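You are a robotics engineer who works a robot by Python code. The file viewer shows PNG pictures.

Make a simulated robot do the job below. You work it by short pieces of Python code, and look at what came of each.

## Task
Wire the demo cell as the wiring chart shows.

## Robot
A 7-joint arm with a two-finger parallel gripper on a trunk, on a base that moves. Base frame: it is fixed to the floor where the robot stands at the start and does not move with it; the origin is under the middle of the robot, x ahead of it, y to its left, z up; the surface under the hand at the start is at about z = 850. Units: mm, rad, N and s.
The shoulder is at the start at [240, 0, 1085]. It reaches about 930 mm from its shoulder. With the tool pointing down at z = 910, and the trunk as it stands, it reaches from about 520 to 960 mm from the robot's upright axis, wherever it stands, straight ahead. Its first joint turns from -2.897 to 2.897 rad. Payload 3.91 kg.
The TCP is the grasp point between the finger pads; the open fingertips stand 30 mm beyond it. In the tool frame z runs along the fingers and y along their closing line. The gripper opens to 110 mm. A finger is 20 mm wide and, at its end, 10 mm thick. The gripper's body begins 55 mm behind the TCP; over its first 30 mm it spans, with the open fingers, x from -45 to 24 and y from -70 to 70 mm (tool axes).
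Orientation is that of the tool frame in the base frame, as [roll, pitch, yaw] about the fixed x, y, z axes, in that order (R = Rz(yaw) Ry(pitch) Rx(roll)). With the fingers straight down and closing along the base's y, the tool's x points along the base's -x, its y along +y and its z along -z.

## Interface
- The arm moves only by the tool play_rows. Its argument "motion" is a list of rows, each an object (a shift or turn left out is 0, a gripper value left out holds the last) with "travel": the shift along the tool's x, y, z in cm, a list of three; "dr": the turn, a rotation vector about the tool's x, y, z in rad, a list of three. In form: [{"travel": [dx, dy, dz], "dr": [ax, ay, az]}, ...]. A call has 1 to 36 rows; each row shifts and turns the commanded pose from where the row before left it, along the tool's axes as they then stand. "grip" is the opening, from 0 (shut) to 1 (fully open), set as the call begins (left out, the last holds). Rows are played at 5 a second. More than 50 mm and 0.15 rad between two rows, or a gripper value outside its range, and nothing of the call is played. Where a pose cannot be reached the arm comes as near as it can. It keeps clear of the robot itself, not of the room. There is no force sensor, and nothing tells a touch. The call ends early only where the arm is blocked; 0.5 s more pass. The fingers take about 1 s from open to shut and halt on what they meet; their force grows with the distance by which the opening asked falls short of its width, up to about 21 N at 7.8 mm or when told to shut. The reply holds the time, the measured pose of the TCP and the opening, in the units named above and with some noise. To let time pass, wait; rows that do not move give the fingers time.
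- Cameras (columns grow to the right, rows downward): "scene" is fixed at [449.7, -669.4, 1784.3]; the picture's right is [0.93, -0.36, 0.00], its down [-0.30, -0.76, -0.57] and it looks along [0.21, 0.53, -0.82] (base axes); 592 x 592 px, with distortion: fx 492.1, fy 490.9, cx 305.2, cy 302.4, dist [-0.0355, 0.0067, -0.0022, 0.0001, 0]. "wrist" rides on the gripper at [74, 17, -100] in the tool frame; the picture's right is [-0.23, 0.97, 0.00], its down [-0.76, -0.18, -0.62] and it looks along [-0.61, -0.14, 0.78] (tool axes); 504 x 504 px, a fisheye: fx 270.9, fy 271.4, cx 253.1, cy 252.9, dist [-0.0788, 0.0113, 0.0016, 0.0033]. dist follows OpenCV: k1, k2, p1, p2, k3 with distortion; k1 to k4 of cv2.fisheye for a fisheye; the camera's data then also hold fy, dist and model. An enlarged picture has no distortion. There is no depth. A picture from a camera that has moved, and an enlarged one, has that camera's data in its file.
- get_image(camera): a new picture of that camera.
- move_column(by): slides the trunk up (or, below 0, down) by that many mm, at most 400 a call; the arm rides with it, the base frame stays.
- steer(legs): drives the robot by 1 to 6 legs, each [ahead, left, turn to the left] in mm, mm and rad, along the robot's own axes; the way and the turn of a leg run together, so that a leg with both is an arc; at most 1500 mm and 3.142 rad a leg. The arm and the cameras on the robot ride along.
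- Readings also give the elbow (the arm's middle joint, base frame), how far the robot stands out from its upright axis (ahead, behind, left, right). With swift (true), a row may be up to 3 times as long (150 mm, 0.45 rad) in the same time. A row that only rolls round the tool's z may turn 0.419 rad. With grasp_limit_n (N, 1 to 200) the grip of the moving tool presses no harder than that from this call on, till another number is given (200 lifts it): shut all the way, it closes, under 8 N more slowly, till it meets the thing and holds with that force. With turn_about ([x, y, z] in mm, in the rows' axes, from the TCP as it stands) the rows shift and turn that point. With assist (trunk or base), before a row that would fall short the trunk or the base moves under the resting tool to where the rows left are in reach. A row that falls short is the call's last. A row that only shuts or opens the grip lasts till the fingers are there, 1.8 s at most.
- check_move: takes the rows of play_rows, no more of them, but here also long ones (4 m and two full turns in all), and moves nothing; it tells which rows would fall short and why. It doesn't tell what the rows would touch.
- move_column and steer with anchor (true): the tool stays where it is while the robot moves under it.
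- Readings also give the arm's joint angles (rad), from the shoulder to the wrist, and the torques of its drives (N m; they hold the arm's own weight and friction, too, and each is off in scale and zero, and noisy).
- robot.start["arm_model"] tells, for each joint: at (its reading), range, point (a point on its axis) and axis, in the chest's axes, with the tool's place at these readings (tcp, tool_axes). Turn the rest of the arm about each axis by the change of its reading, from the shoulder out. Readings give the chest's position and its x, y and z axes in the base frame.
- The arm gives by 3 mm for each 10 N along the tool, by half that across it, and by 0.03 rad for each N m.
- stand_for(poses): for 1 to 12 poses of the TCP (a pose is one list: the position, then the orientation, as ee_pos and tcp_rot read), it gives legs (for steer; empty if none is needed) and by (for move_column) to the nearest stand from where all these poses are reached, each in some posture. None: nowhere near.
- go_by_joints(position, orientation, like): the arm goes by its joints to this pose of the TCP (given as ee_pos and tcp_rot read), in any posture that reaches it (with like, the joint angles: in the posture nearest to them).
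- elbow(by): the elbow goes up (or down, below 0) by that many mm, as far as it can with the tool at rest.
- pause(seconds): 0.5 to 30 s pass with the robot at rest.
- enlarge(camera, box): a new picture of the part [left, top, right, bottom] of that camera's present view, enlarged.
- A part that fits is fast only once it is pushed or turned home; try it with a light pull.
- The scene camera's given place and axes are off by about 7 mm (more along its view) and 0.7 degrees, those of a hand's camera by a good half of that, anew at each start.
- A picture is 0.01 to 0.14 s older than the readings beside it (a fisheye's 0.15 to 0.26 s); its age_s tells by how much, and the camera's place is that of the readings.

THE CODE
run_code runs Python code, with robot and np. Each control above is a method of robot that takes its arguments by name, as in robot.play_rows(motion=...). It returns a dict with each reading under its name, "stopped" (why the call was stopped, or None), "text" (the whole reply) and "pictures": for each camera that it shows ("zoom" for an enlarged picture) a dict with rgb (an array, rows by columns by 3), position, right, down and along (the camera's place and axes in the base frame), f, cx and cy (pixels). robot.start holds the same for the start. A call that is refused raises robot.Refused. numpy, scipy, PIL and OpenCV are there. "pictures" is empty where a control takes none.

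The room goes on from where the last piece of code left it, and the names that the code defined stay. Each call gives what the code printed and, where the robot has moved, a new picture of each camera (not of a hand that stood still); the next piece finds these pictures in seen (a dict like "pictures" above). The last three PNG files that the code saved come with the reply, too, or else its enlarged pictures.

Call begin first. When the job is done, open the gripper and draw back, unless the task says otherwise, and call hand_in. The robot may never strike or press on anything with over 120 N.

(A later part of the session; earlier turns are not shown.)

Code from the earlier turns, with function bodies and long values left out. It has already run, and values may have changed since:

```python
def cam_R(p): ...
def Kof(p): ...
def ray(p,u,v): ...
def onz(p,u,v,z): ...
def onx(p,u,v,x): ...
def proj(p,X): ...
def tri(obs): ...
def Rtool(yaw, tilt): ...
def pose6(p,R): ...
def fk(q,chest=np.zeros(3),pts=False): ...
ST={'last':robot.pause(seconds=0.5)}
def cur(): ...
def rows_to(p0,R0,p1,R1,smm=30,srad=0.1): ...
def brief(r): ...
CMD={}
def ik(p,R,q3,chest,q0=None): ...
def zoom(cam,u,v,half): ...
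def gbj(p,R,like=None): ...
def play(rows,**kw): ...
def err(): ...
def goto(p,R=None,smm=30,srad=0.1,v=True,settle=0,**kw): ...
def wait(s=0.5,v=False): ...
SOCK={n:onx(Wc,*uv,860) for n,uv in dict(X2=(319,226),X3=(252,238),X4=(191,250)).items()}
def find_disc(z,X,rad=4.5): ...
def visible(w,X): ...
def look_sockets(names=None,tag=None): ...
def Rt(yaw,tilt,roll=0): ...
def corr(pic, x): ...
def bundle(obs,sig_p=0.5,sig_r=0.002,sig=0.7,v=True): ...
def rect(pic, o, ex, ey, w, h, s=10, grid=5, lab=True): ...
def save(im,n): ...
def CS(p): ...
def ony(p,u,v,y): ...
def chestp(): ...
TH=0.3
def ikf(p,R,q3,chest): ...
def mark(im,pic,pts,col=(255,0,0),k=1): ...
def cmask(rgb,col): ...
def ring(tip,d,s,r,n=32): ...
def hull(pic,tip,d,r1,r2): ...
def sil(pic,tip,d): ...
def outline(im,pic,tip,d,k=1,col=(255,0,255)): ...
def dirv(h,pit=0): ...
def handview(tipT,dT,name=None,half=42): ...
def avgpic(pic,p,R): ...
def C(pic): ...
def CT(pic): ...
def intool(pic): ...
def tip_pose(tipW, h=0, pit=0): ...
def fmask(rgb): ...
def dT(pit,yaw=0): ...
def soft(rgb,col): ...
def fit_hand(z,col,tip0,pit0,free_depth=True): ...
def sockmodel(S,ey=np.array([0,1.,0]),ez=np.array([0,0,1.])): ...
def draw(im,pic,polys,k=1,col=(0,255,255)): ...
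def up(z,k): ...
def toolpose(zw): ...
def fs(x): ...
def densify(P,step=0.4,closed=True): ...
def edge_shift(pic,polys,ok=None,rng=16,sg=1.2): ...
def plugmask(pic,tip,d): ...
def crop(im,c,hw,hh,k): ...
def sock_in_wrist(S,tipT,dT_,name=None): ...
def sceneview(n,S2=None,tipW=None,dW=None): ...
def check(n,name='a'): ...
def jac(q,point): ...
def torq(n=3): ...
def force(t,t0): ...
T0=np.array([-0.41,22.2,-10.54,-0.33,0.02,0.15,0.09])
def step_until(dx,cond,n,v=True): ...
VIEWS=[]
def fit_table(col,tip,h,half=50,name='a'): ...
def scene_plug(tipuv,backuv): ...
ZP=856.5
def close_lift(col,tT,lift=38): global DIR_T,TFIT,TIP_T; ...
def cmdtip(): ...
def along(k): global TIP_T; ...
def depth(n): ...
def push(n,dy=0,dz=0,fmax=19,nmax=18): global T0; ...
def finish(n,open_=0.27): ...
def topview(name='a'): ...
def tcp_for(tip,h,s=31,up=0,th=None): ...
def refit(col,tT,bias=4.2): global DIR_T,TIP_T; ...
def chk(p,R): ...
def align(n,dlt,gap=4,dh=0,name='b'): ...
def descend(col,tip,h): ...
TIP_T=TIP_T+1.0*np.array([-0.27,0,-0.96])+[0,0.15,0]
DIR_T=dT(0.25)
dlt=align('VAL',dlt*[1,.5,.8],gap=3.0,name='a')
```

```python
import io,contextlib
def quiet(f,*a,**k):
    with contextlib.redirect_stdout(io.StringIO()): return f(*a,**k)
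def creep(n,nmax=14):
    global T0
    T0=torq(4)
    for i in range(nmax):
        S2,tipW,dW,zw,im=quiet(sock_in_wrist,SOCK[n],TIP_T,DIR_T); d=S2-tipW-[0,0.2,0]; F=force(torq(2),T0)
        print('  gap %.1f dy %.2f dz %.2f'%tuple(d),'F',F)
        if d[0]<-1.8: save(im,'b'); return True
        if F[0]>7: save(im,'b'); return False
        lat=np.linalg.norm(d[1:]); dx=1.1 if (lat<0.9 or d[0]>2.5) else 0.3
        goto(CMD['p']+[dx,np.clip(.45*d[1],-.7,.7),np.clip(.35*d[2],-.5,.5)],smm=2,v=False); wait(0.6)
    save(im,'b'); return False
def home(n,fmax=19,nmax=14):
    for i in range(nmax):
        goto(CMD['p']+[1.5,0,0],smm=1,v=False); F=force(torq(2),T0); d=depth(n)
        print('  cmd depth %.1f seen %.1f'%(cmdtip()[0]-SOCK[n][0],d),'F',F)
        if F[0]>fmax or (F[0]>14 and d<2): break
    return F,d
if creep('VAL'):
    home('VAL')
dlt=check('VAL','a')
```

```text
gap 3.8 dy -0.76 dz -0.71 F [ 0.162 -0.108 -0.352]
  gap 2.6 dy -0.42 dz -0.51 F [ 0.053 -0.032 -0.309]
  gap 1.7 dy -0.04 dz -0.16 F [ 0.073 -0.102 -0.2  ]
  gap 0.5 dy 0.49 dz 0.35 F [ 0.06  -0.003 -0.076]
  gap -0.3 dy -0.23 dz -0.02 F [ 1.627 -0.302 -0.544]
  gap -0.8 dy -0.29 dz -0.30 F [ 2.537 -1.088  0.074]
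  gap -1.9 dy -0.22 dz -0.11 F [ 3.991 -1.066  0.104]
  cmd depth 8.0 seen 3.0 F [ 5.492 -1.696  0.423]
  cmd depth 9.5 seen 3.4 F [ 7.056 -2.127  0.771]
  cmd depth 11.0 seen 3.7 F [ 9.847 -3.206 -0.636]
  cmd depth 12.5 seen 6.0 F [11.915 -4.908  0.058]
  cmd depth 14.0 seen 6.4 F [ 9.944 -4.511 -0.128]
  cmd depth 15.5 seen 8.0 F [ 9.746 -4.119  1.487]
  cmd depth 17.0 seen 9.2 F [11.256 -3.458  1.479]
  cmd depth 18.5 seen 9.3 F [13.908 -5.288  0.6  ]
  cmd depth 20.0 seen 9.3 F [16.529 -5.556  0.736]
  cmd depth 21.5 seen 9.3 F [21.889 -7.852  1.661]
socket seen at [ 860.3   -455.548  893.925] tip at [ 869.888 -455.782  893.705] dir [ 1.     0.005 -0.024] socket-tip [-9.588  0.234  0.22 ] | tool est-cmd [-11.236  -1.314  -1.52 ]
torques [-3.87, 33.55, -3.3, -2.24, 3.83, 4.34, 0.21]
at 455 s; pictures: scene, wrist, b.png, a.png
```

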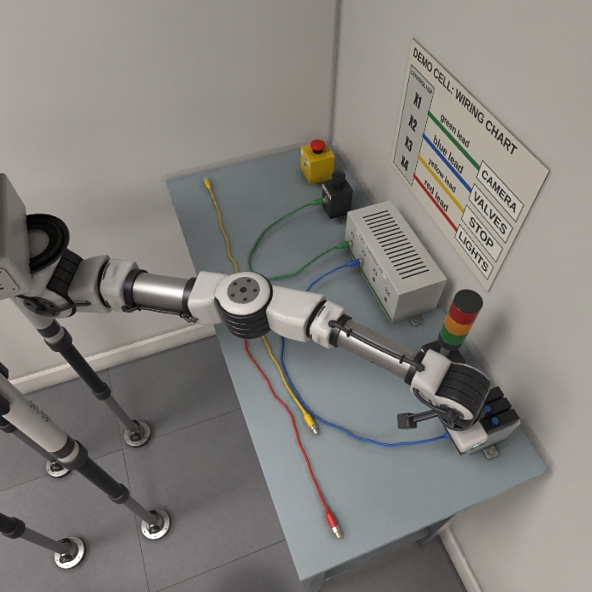

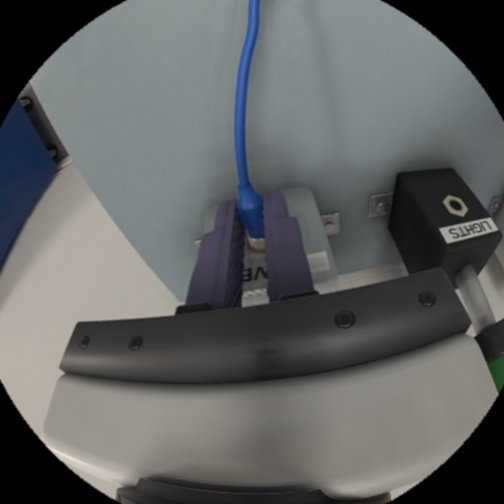

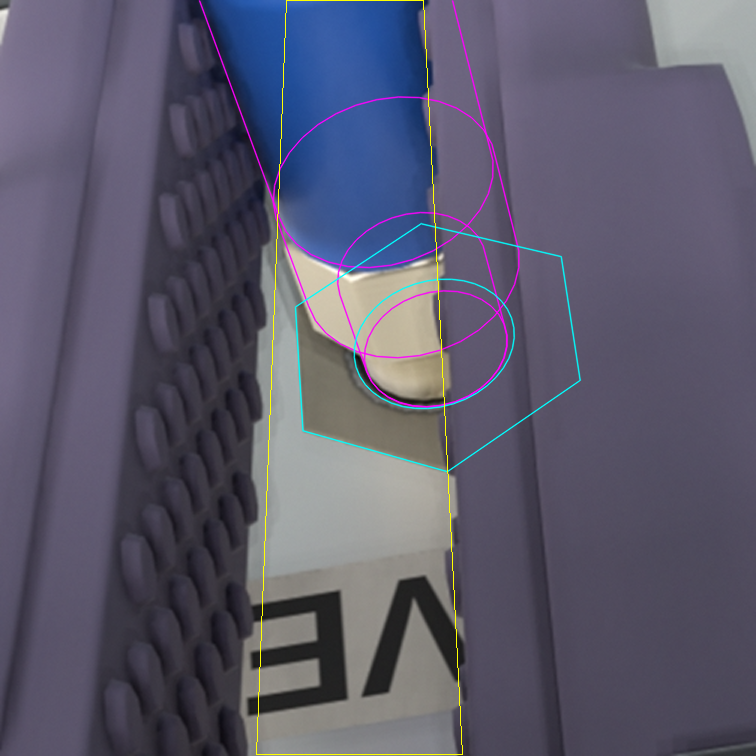

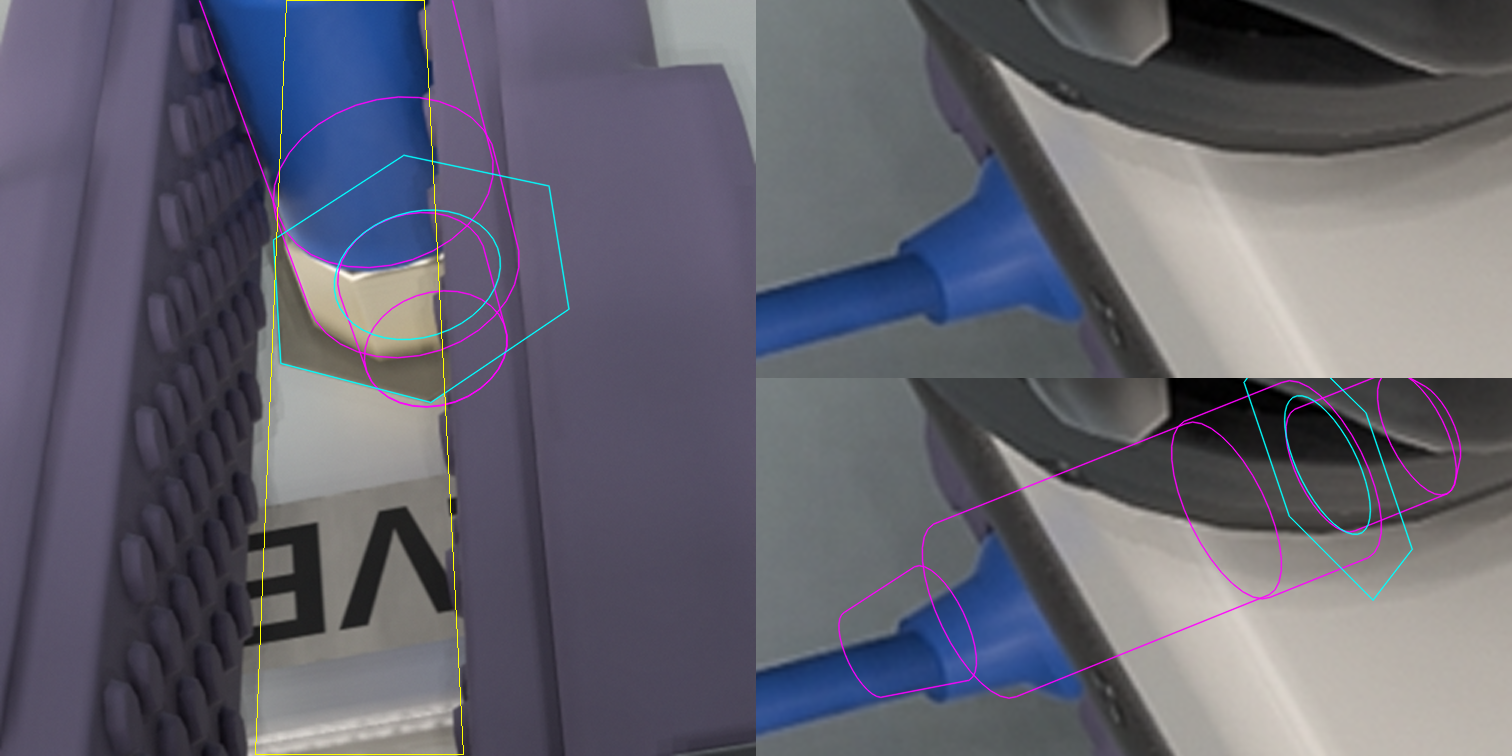

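```python
finish('VAL')
goto([740,-470,1010],Rtool(0,TH),grip=0.33); wait(0.5); topview('c')
```

```text
pull: F [-4.837 -0.387 -5.004] depth 8.5
press: F [18.184 -7.461  0.234] depth 9.8
t=486.2 pos=[789.9, -454.5, 971.1] rot=[3.135, 0.25, -3.141] w=43.4 q=[0.3, 1.693, 1.546, 0.873, -1.415, -1.578, -1.169] elbow=[571.2, -138.3, 1133.8] stopped=None err [-3.757  0.119 -1.465] [ 0.006  0.    -0.008]
t=488.1 pos=[738.7, -468.9, 1006.9] rot=[3.141, 0.299, 3.138] w=36.4 q=[0.269, 1.742, 1.506, 1.087, -1.4, -1.641, -1.335] elbow=[571.1, -128.1, 1149.1] stopped=None err [-1.3  1.1 -3.1] [ 0.001  0.001 -0.003]
at 489 s; pictures: scene, wrist, a.png, b.png, c.png
```

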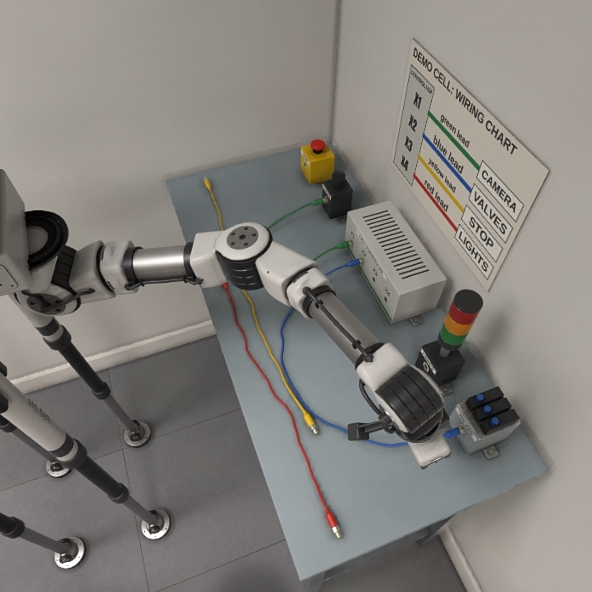

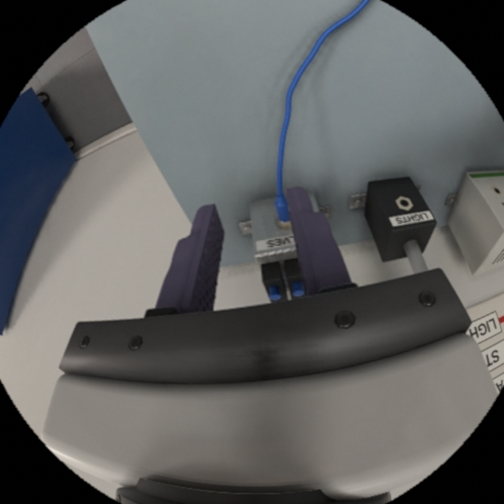

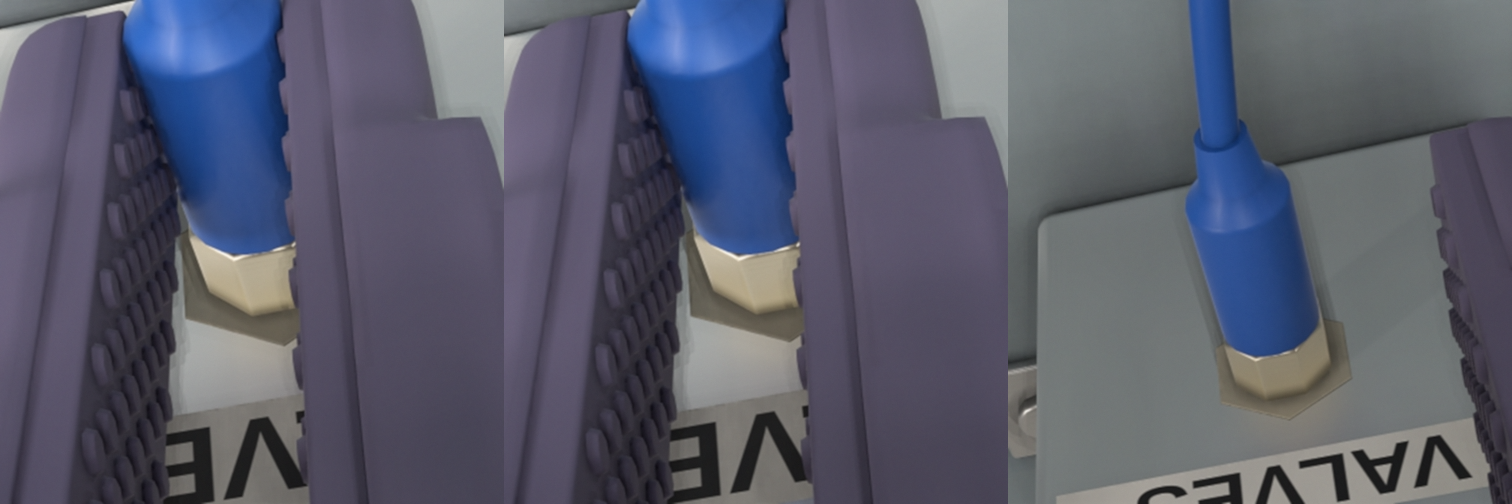

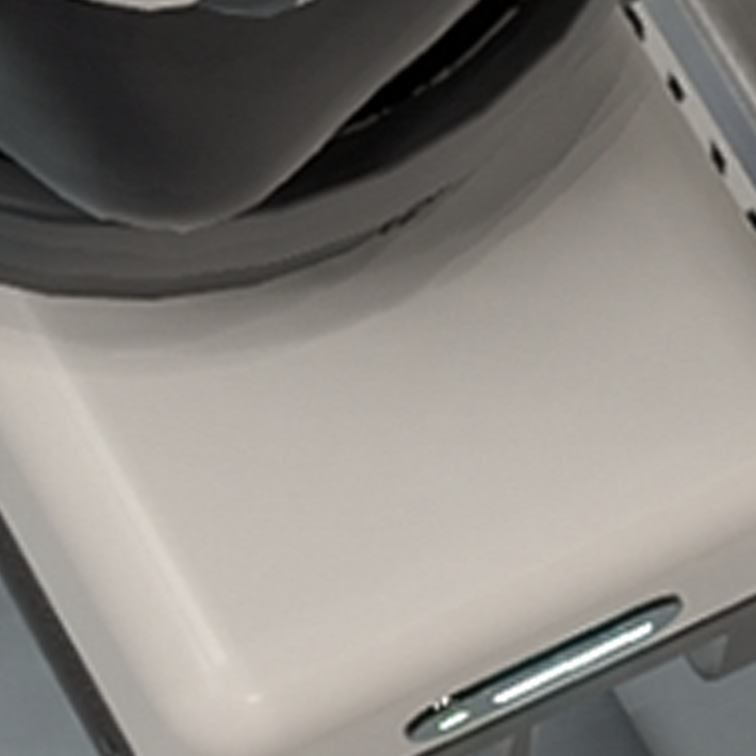

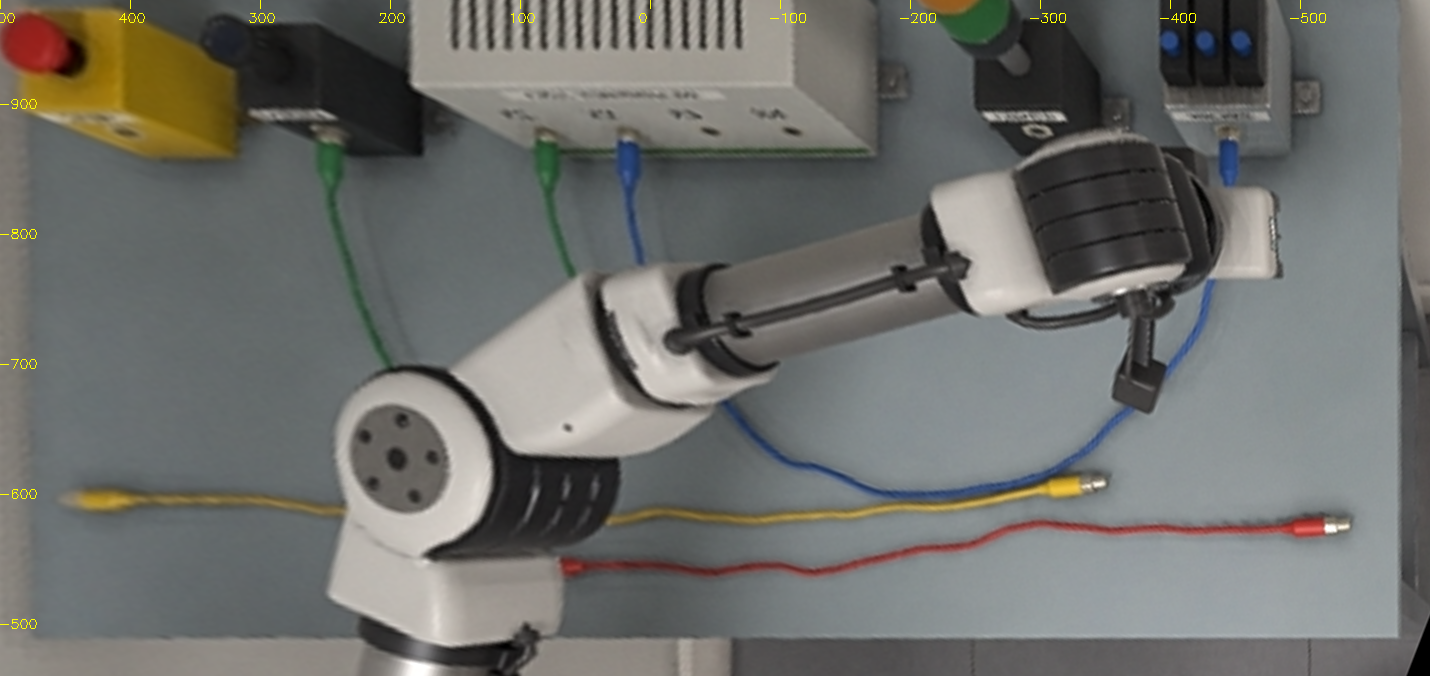

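```python
tip,h=np.array([610,-352,ZP]),-1.55
goto([660,-360,990],Rtool(-0.9,TH))
p,R=tcp_for(tip,h,up=45); goto(p,R); tip,h=fit_table('y',tip,h,half=70)
d=dirv(h); save(rect(VIEWS[-1][0],tip-31*d-[0,0,3],d,np.cross(d,[0,0,1]),110,90,8),'b')
```

```text
t=490.8 pos=[657.2, -360.0, 989.0] rot=[-3.14, 0.299, 2.23] w=36.4 q=[-0.22, 1.663, 1.389, 1.805, -1.517, -1.494, -0.682] elbow=[596.0, 42.4, 1121.4] stopped=None err [-2.8 -0.  -1. ] [-0.     0.002 -0.012]
t=492.7 pos=[609.0, -313.1, 924.3] rot=[-3.141, 0.296, 1.587] w=36.4 q=[-0.393, 1.499, 1.45, 2.004, -1.543, -1.414, -0.051] elbow=[582.6, 101.8, 1070.0] stopped=None err [-1.192  0.061 -2.5  ] [ 0.004  0.001 -0.005]
tip [ 609.47  -352.936  856.5  ] heading -1.454 score -557
at 493 s; pictures: scene, wrist, a.png, b.png
```

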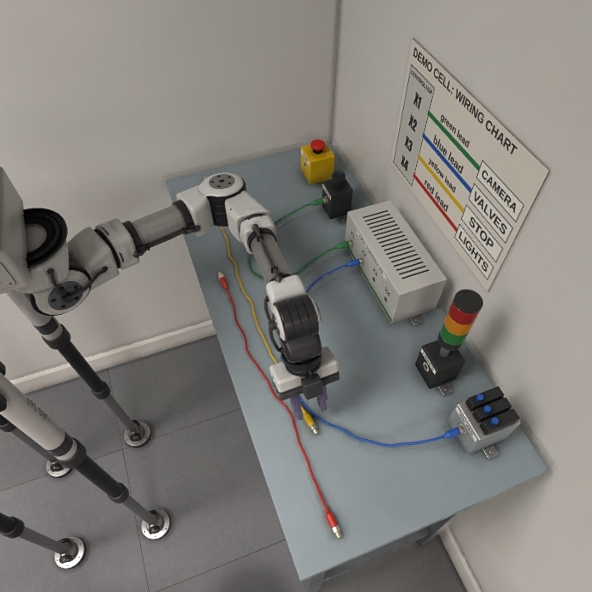

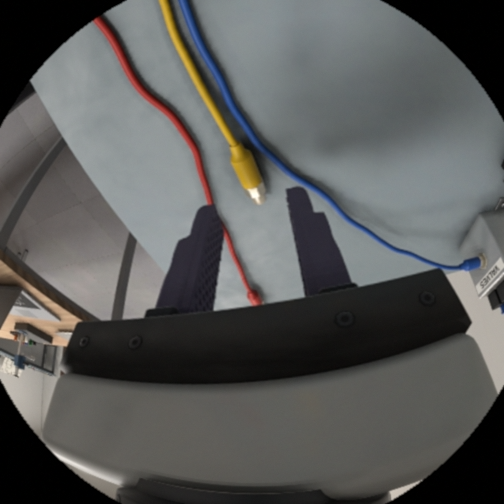

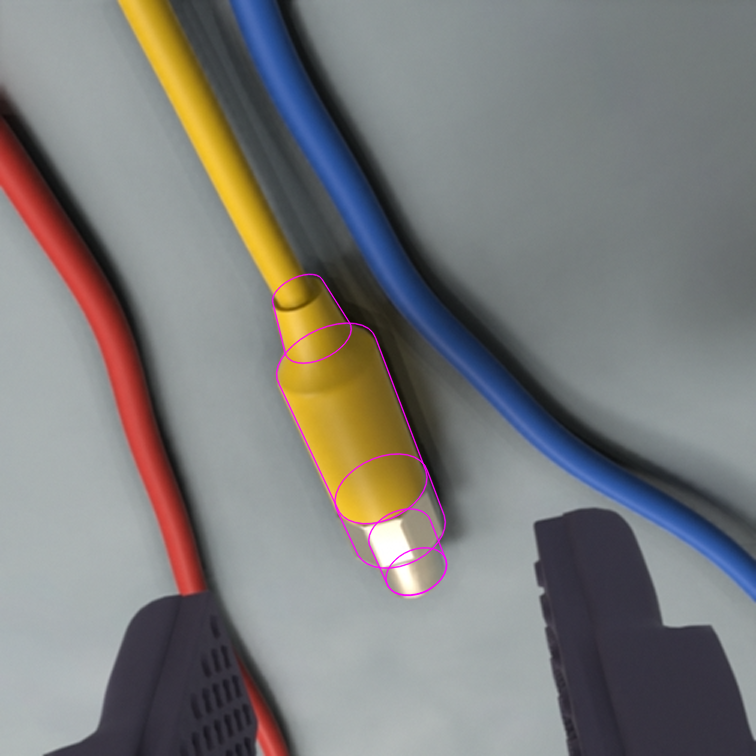

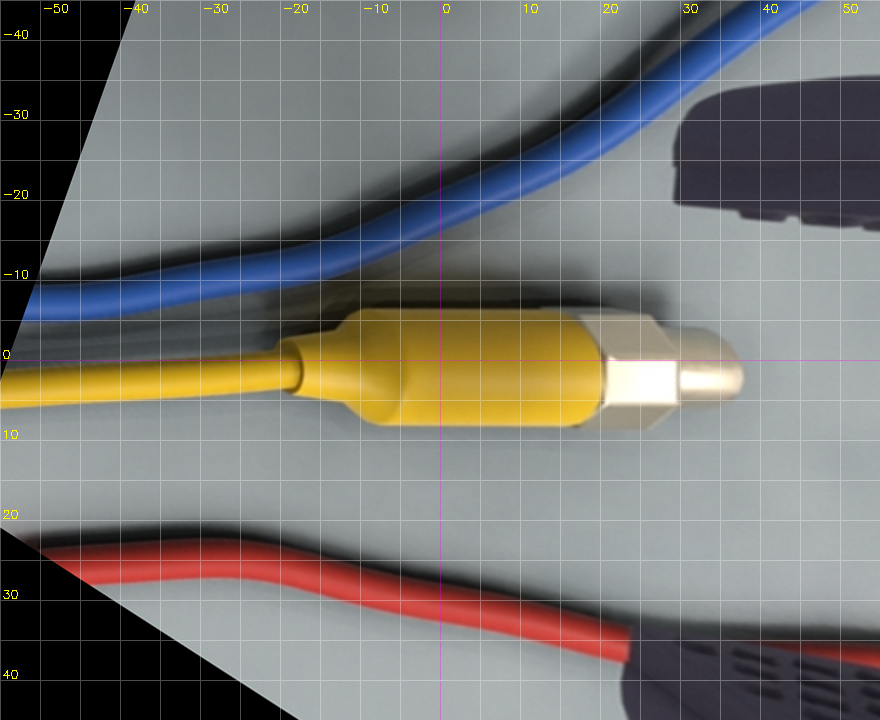

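```python
p,R=tcp_for(tip,h,s=5,up=18); goto(p,R,smm=10,srad=0.05,grip=0.22,settle=3); tip,h=fit_table('y',tip,h)
pt,_=toolpose(VIEWS[-1][0]); e=pt-CMD['p']; print('offset',e)
p,R=tcp_for(tip,h,s=3); goto(p+[0,0,0.6]-0.8*e,R,smm=4,srad=0.05); wait(0.8,True)
w=C(robot.get_image(camera='wrist')['pictures']['wrist']); pt,Rt_=toolpose(w); print(pt-p, ST['last']['joint torques'])
save(up(zoom('wrist',250,200,70),1.5),'b')
```

```text
t=494.9 pos=[606.0, -340.3, 897.1] rot=[-3.137, 0.297, 1.681] w=24.5 q=[-0.321, 1.473, 1.499, 1.97, -1.457, -1.384, -0.182] elbow=[590.2, 78.4, 1058.2] stopped=None err [-2.967 -0.219 -2.7  ] [ 0.002  0.005 -0.008]
tip [ 609.049 -352.897  856.5  ] heading -1.450 score -633
offset [-2.486 -0.406 -1.605]
t=497.1 pos=[607.6, -340.6, 882.3] rot=[-3.137, 0.297, 1.681] w=24.5 q=[-0.318, 1.449, 1.525, 1.958, -1.428, -1.368, -0.175] elbow=[591.1, 77.7, 1049.4] stopped=None err [-3.128  1.105 -1.384] [ 0.002  0.005 -0.012]
t=497.9 pos=[607.4, -340.7, 882.5] rot=[-3.137, 0.297, 1.681] w=24.5 q=[-0.318, 1.449, 1.525, 1.96, -1.428, -1.368, -0.175] elbow=[591.1, 77.7, 1049.4] stopped=None err [-3.328  1.005 -1.184] [ 0.002  0.005 -0.012]
[-0.622  0.07   0.485] [-0.23, 18.68, -10.02, 1.26, -0.12, 0.18, 0.04]
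at 498 s; pictures: scene, wrist, a.png, b.png
```

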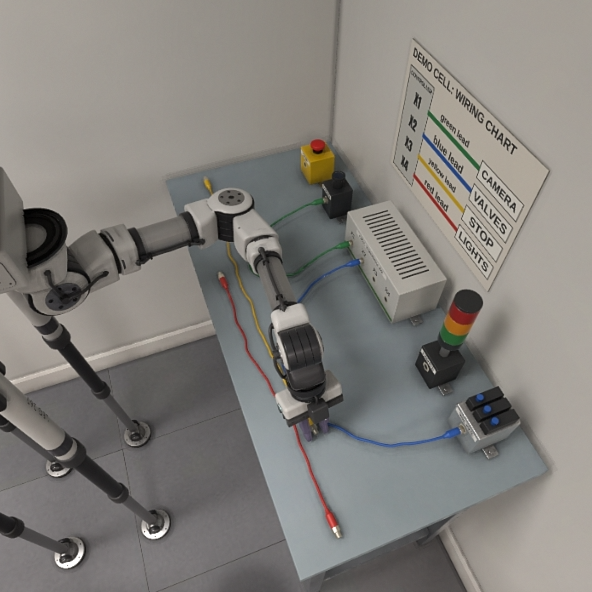

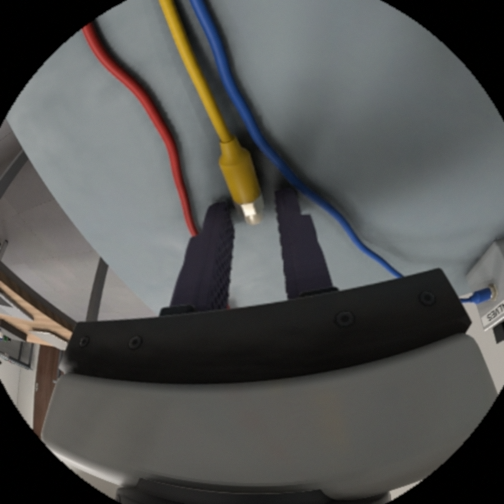

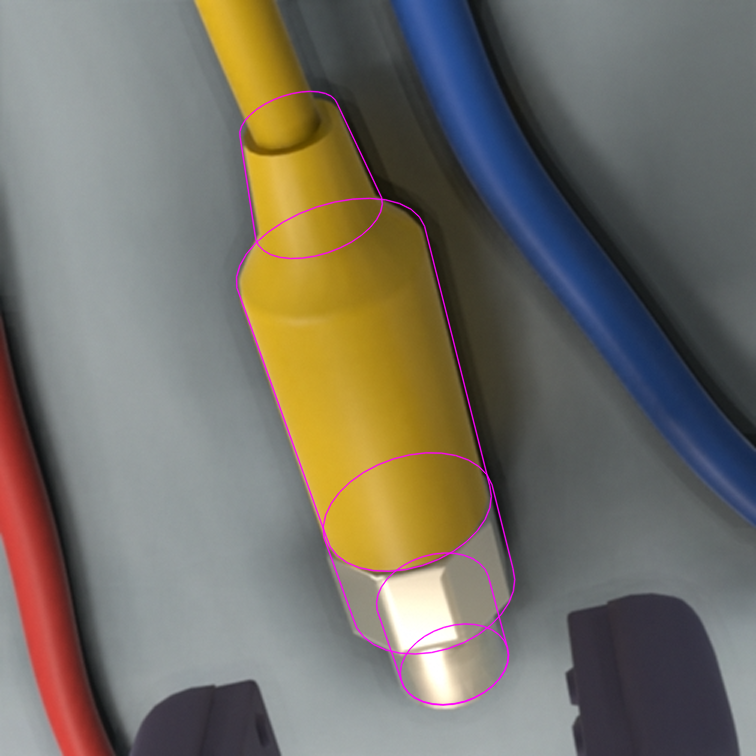

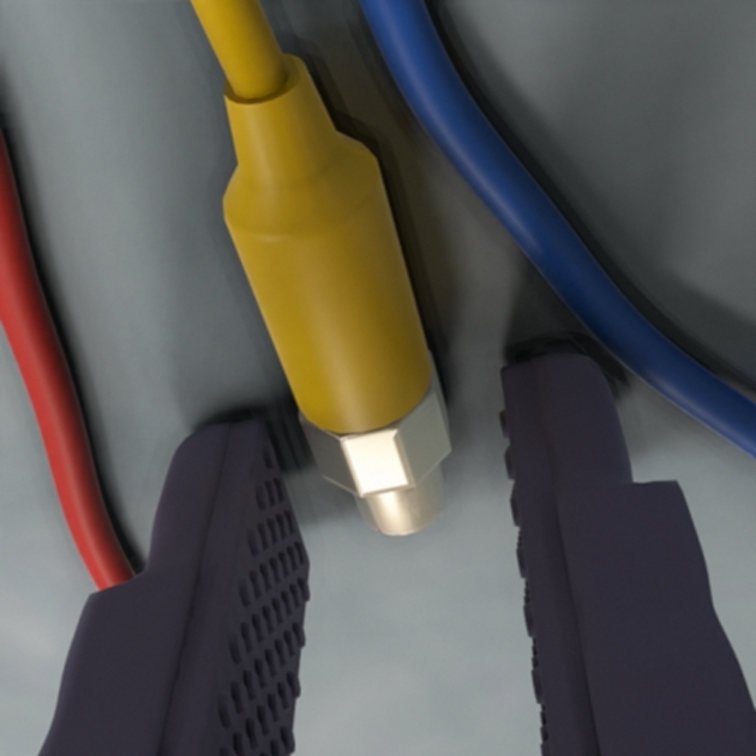

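```python
goto(CMD['p']-28*dirv(h),smm=2.5)
tip,h=fit_table('y',tip,h); pt,Rt_=toolpose(VIEWS[-1][0]); pw,Rw=tcp_for(tip,h); d=pw-pt
tT=Rt_.T@(tip-pt); dd=Rt_.T@dirv(h); print(' off',d,'s31 in tool',tT-31*dd,dd,'tq',ST['last']['joint torques'])
```

```text
t=500.7 pos=[604.7, -312.6, 882.8] rot=[-3.139, 0.297, 1.681] w=24.5 q=[-0.4, 1.438, 1.525, 2.03, -1.428, -1.377, -0.161] elbow=[583.5, 106.3, 1045.0] stopped=None err [-2.66   1.308 -0.884] [ 0.003  0.003 -0.011]
tip [ 609.486 -352.357  856.5  ] heading -1.456 score -509
 off [ 0.855 -0.653 -1.659] s31 in tool [-0.313 -0.071 28.289] [-0.956  0.006  0.292] tq [-0.66, 18.0, -9.69, 1.09, -0.09, 0.09, 0.03]
at 502 s; pictures: scene, wrist, a.png
```

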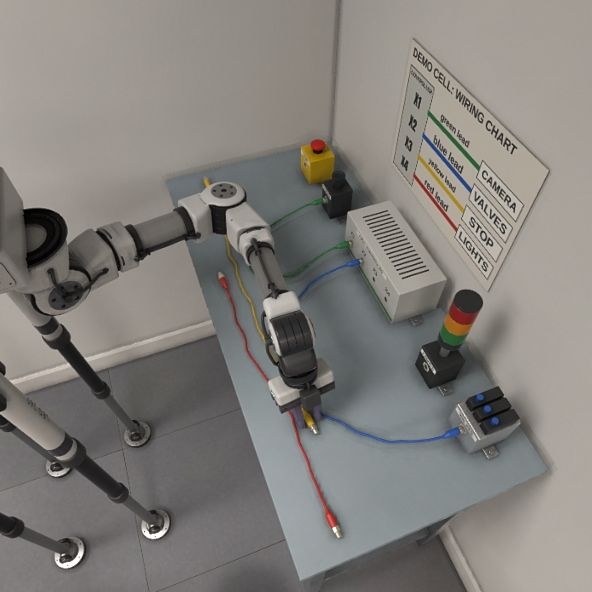

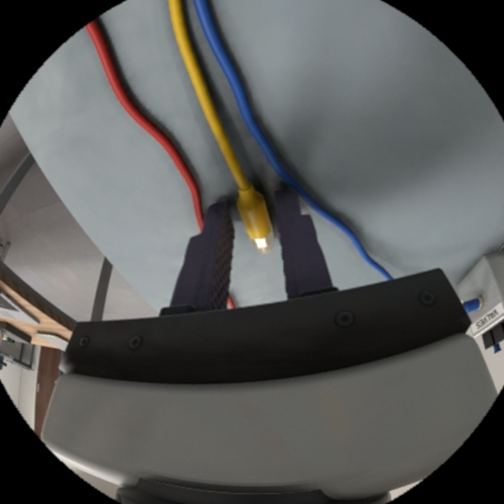

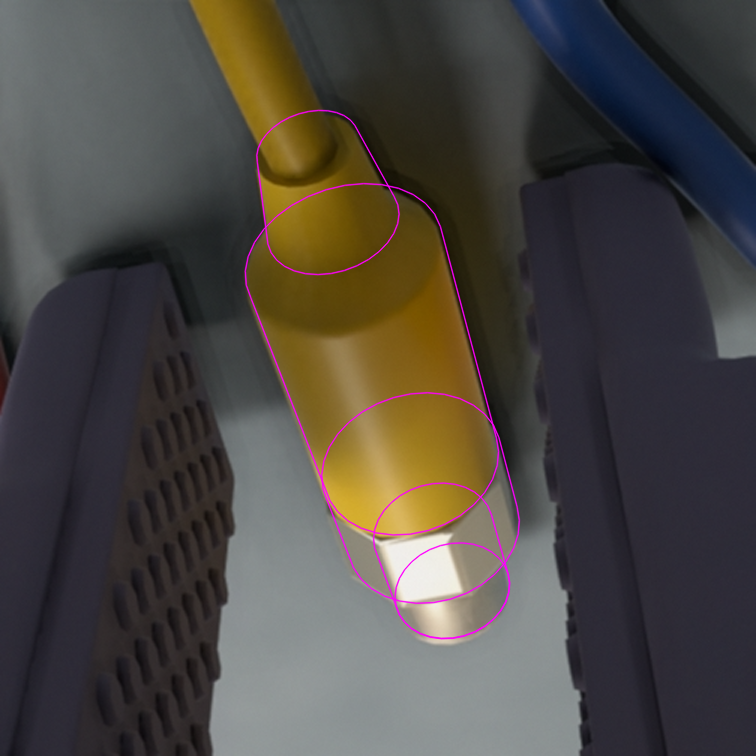

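```python
goto(CMD['p']+[0.5,-0.4,-1.0],smm=2,v=False)
tip,h=fit_table('y',tip,h); pt,Rt_=toolpose(VIEWS[-1][0]); tT=Rt_.T@(tip-pt); print(tT,pt)
close_lift('y',tT,lift=40)
goto(CMD['p']+[10,-70,25],smm=10)
r=robot.elbow(by=80); ST['last']=r; print(brief(r),err())
```

```text
tip [ 609.494 -352.387  856.5  ] heading -1.456 score -506
[-30.099   0.21   36.998] [ 605.061 -313.026  883.069]
t=505.2 pos=[605.0, -312.4, 883.0] rot=[3.141, 0.296, 1.682] w=12.5 q=[-0.4, 1.438, 1.527, 2.032, -1.422, -1.377, -0.168] elbow=[582.6, 107.4, 1044.7] stopped=None err [-2.86   1.908  0.316] [ 0.004 -0.    -0.009]
t=506.5 pos=[605.3, -313.7, 922.0] rot=[-3.14, 0.296, 1.682] w=12.5 q=[-0.387, 1.48, 1.445, 2.028, -1.494, -1.433, -0.173] elbow=[583.9, 101.7, 1063.7] stopped=None err [-2.56   0.608 -0.684] [ 0.004  0.002 -0.01 ]
in hand: s31 [-3.714 -1.263 31.772] pitch 0.238 tip [-33.842  -1.263  39.073] -414.3
table/prior tip [-30.099  -1.     36.998] its offset along the ray from the size fit 3.93 across [ 1.356 -0.127  1.027]
TIP_T [-31.391  -0.862  35.886] [-0.964  0.     0.266]
t=509.3 pos=[615.2, -384.2, 946.1] rot=[-3.14, 0.296, 1.682] w=12.5 q=[-0.182, 1.513, 1.4, 1.833, -1.508, -1.461, -0.185] elbow=[597.5, 27.6, 1077.0] stopped=None err [-2.66   0.108 -1.584] [ 0.004  0.002 -0.01 ]
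t=510.4 pos=[614.6, -384.6, 946.4] rot=[3.141, 0.296, 1.682] w=12.5 q=[-0.202, 1.766, 1.59, 1.836, -1.703, -1.21, -0.176] elbow=[593.4, 34.8, 1163.6] stopped=None (array([-3.26 , -0.292, -1.284]), array([ 0.004, -0.   , -0.009]))
at 510 s; pictures: scene, wrist, a.png, b.png
```

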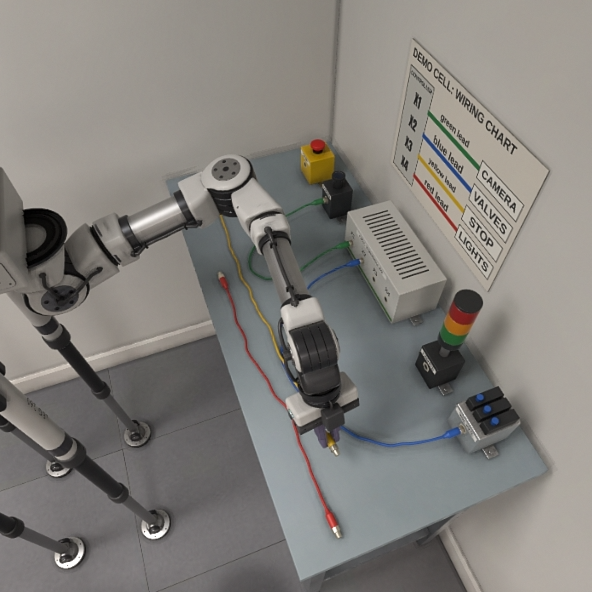

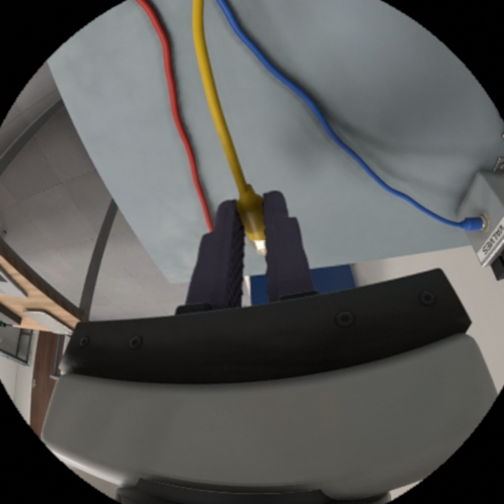

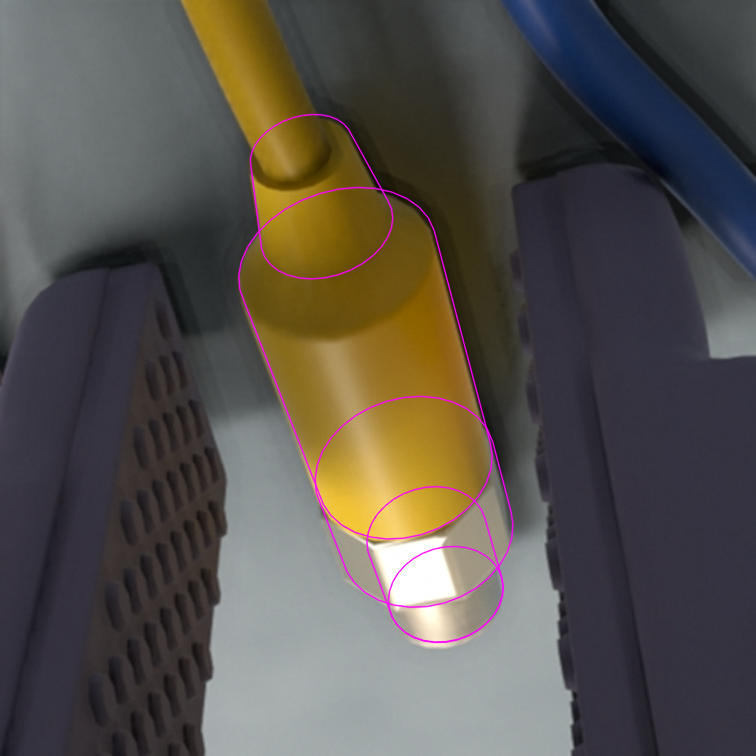

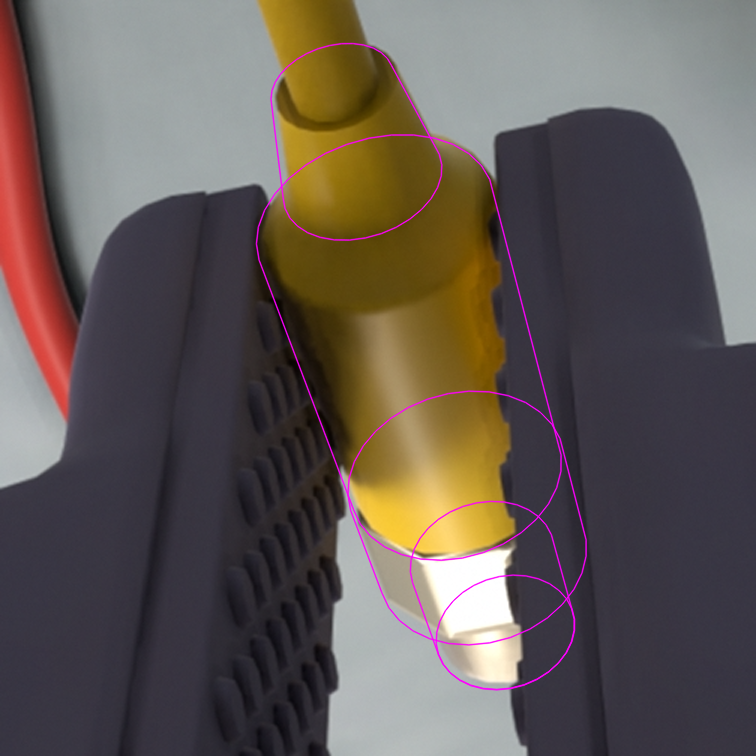

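```python
goto([680,-350,1020],Rtool(-1.3,TH),smm=12)
goto([750,-220,1030],Rtool(-0.7,TH),smm=12,srad=0.07)
goto([780,-85,1010],Rtool(-0.15,TH),smm=12,srad=0.07)
p,R=tip_pose(SOCK['X3']+[-32,0,50]); goto(p,R,smm=10,srad=0.06)
p,R=tip_pose(SOCK['X3']+[-28,0,0]); goto(p,R,smm=10); wait(0.5)
refit('y',tT*[1,0,1]+[0,-1,0])
p,R=tip_pose(SOCK['X3']+[-10,0,0]); goto(p,R,smm=5); wait(1,True); dlt=check('X3','a')
```

```text
t=512.5 pos=[677.4, -350.3, 1018.7] rot=[-3.137, 0.296, 1.832] w=12.5 q=[-0.271, 1.819, 1.473, 1.695, -1.796, -1.339, -0.134] elbow=[585.5, 58.2, 1183.3] stopped=None err [-2.6 -0.3 -1.3] [ 0.003  0.005 -0.011]
t=515.6 pos=[748.3, -220.3, 1029.2] rot=[3.136, 0.295, 2.433] w=12.5 q=[-0.538, 1.897, 1.48, 1.744, -1.756, -1.349, -0.532] elbow=[551.8, 144.4, 1201.7] stopped=None err [-1.7 -0.3 -0.8] [ 0.007  0.    -0.007]
t=518.4 pos=[779.3, -86.4, 1009.0] rot=[3.136, 0.299, 2.979] w=12.5 q=[-0.777, 1.864, 1.489, 1.808, -1.639, -1.395, -0.902] elbow=[506.5, 214.2, 1192.2] stopped=None err [-0.7 -1.4 -1. ] [ 0.005  0.    -0.011]
t=519.9 pos=[788.2, -75.1, 971.5] rot=[3.136, 0.266, 3.133] w=12.5 q=[-0.756, 1.838, 1.571, 1.784, -1.599, -1.381, -1.042] elbow=[516.9, 212.1, 1180.2] stopped=None err [ 0.019 -0.597  0.871] [ 0.005  0.003 -0.007]
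t=521.5 pos=[790.7, -75.9, 922.0] rot=[3.136, 0.267, 3.133] w=12.5 q=[-0.745, 1.773, 1.646, 1.794, -1.515, -1.323, -1.066] elbow=[526.5, 213.2, 1153.1] stopped=None err [-1.481 -1.397  1.371] [ 0.005  0.002 -0.007]
in hand: s31 [-2.357 -0.967 29.497] pitch 0.269 tip [-32.239  -0.967  37.745] -454.6
table/prior tip [-30.099  -1.     36.998] its offset along the ray from the size fit 1.88 across [ 1.003 -0.218  0.74 ]
TIP_T [-30.541  -0.69   35.525] [-0.96   0.     0.281]
t=523.3 pos=[810.4, -75.8, 919.5] rot=[3.138, 0.276, 3.135] w=12.5 q=[-0.717, 1.766, 1.656, 1.731, -1.511, -1.311, -1.031] elbow=[530.7, 209.1, 1155.3] stopped=None err [-0.288 -1.125 -0.389] [ 0.003  0.009 -0.006]
t=524.3 pos=[810.6, -75.8, 919.3] rot=[3.138, 0.276, 3.135] w=12.5 q=[-0.717, 1.766, 1.656, 1.73, -1.511, -1.311, -1.031] elbow=[530.7, 209.1, 1155.3] stopped=None err [-0.088 -1.125 -0.589] [ 0.003  0.009 -0.006]
socket seen at [859.976 -75.133 894.245] tip at [849.838 -76.541 894.329] dir [ 1.    -0.007 -0.007] socket-tip [10.139  1.408 -0.084] | tool est-cmd [ 0.049 -0.994  0.24 ]
torques [-0.23, 20.71, -10.16, -0.47, 0.17, 0.03, 0.05]
at 524 s; pictures: scene, wrist, b.png, a.png
```

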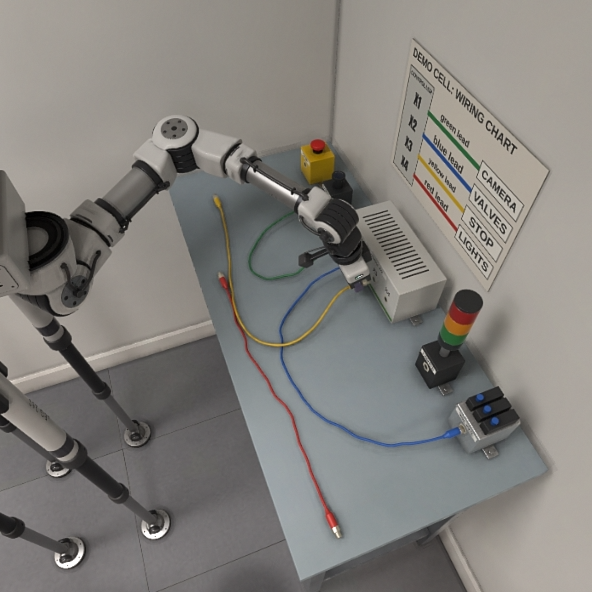

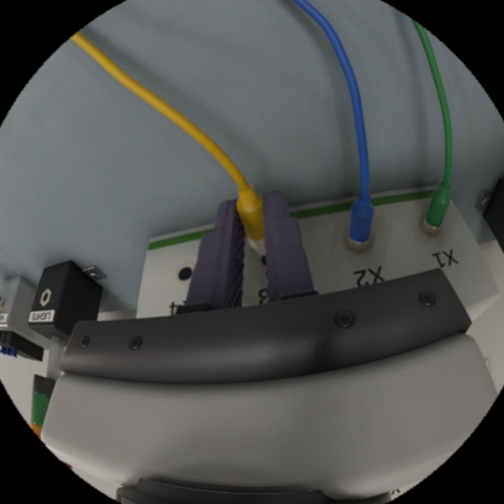

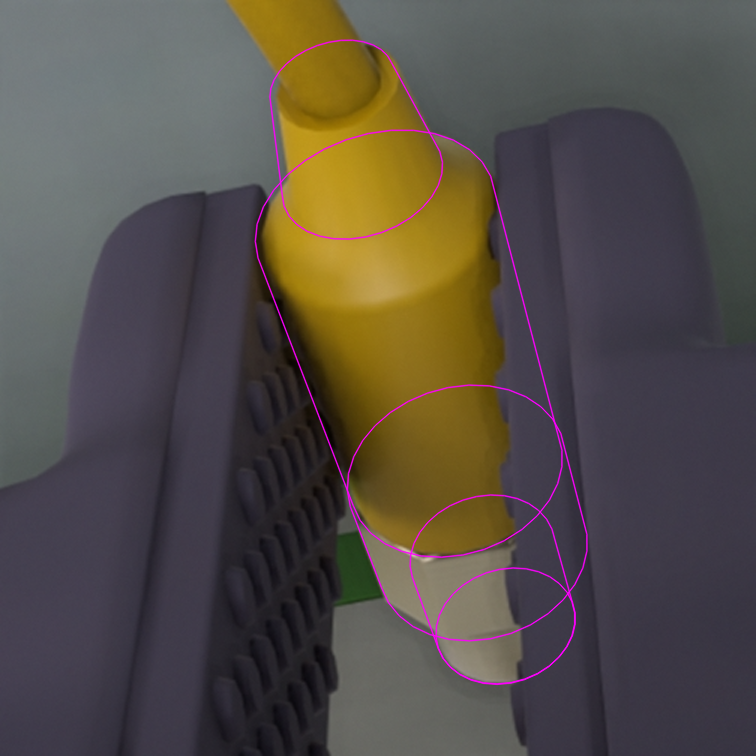

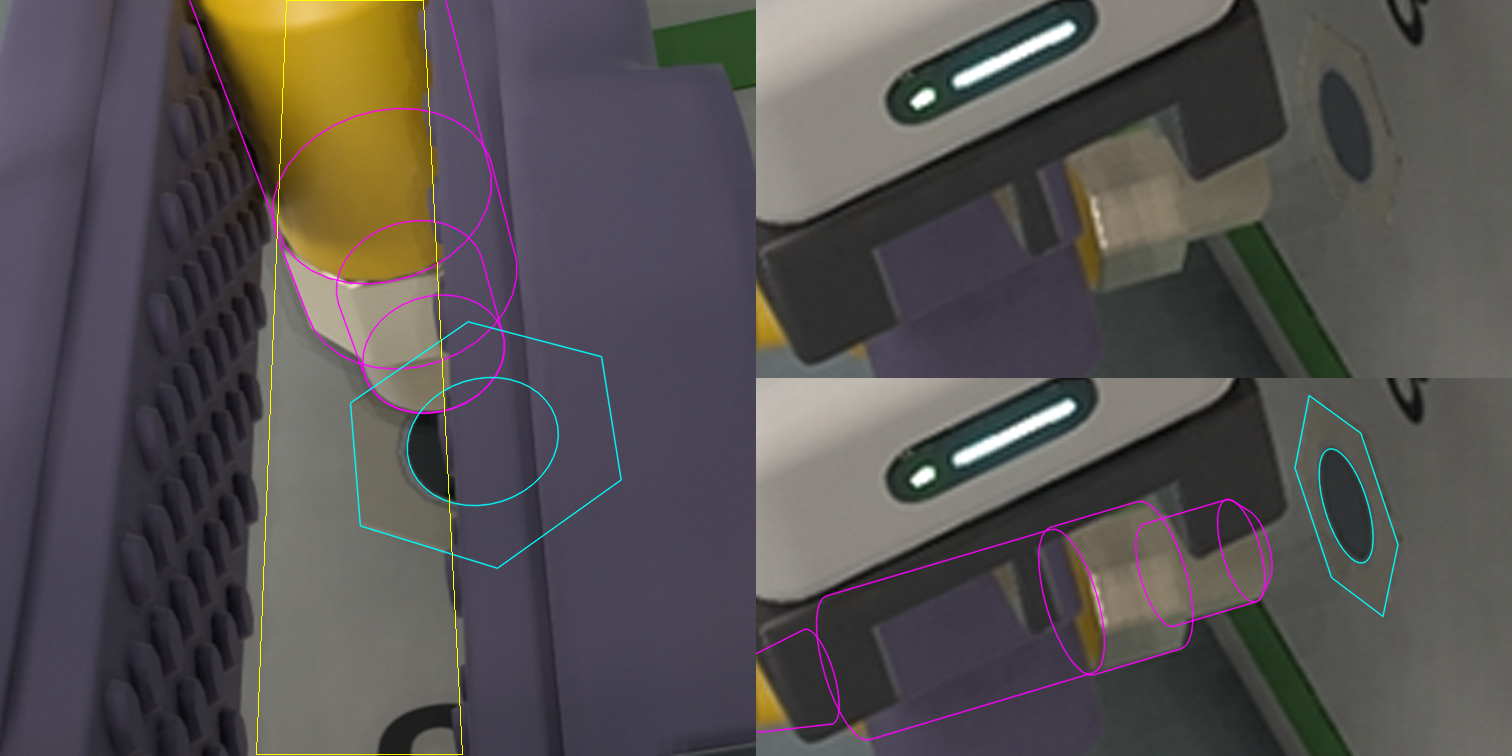

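```python
dlt=align('X3',dlt*[1,.7,.7],dh=0.004)
if creep('X3'): home('X3')
dlt=check('X3','a')
```

```text
socket seen at [859.976 -75.362 892.677] tip at [854.58  -76.436 893.41 ] dir [ 1.    -0.007 -0.008] socket-tip [ 5.396  1.074 -0.733] | tool est-cmd [-1.33  -1.707 -0.598]
torques [-0.5, 21.01, -10.16, -0.55, 0.18, 0.05, 0.07]
  gap 5.4 dy 0.88 dz -0.73 F [ 0.213 -0.103 -0.312]
  gap 4.4 dy -0.05 dz -0.18 F [ 0.065 -0.129 -0.131]
  gap 1.5 dy -0.12 dz 0.46 F [ 0.108 -0.028 -0.192]
  gap 0.9 dy 0.05 dz 0.26 F [ 0.107 -0.203  0.071]
  gap -0.1 dy -0.70 dz 0.18 F [-0.037 -0.125  0.117]
  gap -0.8 dy 0.02 dz -0.35 F [-0.042  0.044 -0.421]
  gap -2.0 dy 0.17 dz 0.18 F [ 2.343 -0.925 -0.022]
  cmd depth 4.2 seen 3.5 F [ 3.262 -1.456  0.51 ]
  cmd depth 5.7 seen 3.7 F [ 5.919 -1.749  0.566]
  cmd depth 7.2 seen 4.7 F [ 7.369 -2.683  0.686]
  cmd depth 8.7 seen 5.0 F [ 9.13  -1.532  0.439]
  cmd depth 10.2 seen 5.7 F [10.686 -2.034  0.875]
  cmd depth 11.7 seen 6.8 F [13.773 -3.054  1.156]
  cmd depth 13.2 seen 10.1 F [10.282 -2.366  1.524]
  cmd depth 14.7 seen 10.3 F [12.046 -2.026  1.279]
  cmd depth 16.2 seen 10.4 F [16.182 -1.313  1.652]
  cmd depth 17.7 seen 9.8 F [18.633 -1.998  1.829]
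  cmd depth 19.2 seen 9.8 F [23.366 -3.311  2.5  ]
socket seen at [859.976 -74.688 894.161] tip at [869.997 -75.29  894.145] dir [ 1.     0.002 -0.025] socket-tip [-10.02    0.602   0.016] | tool est-cmd [-8.574 -1.108  0.928]
torques [0.84, 24.97, -14.36, -4.77, 4.84, 3.51, 0.16]
at 561 s; pictures: scene, wrist, b.png, a.png
```

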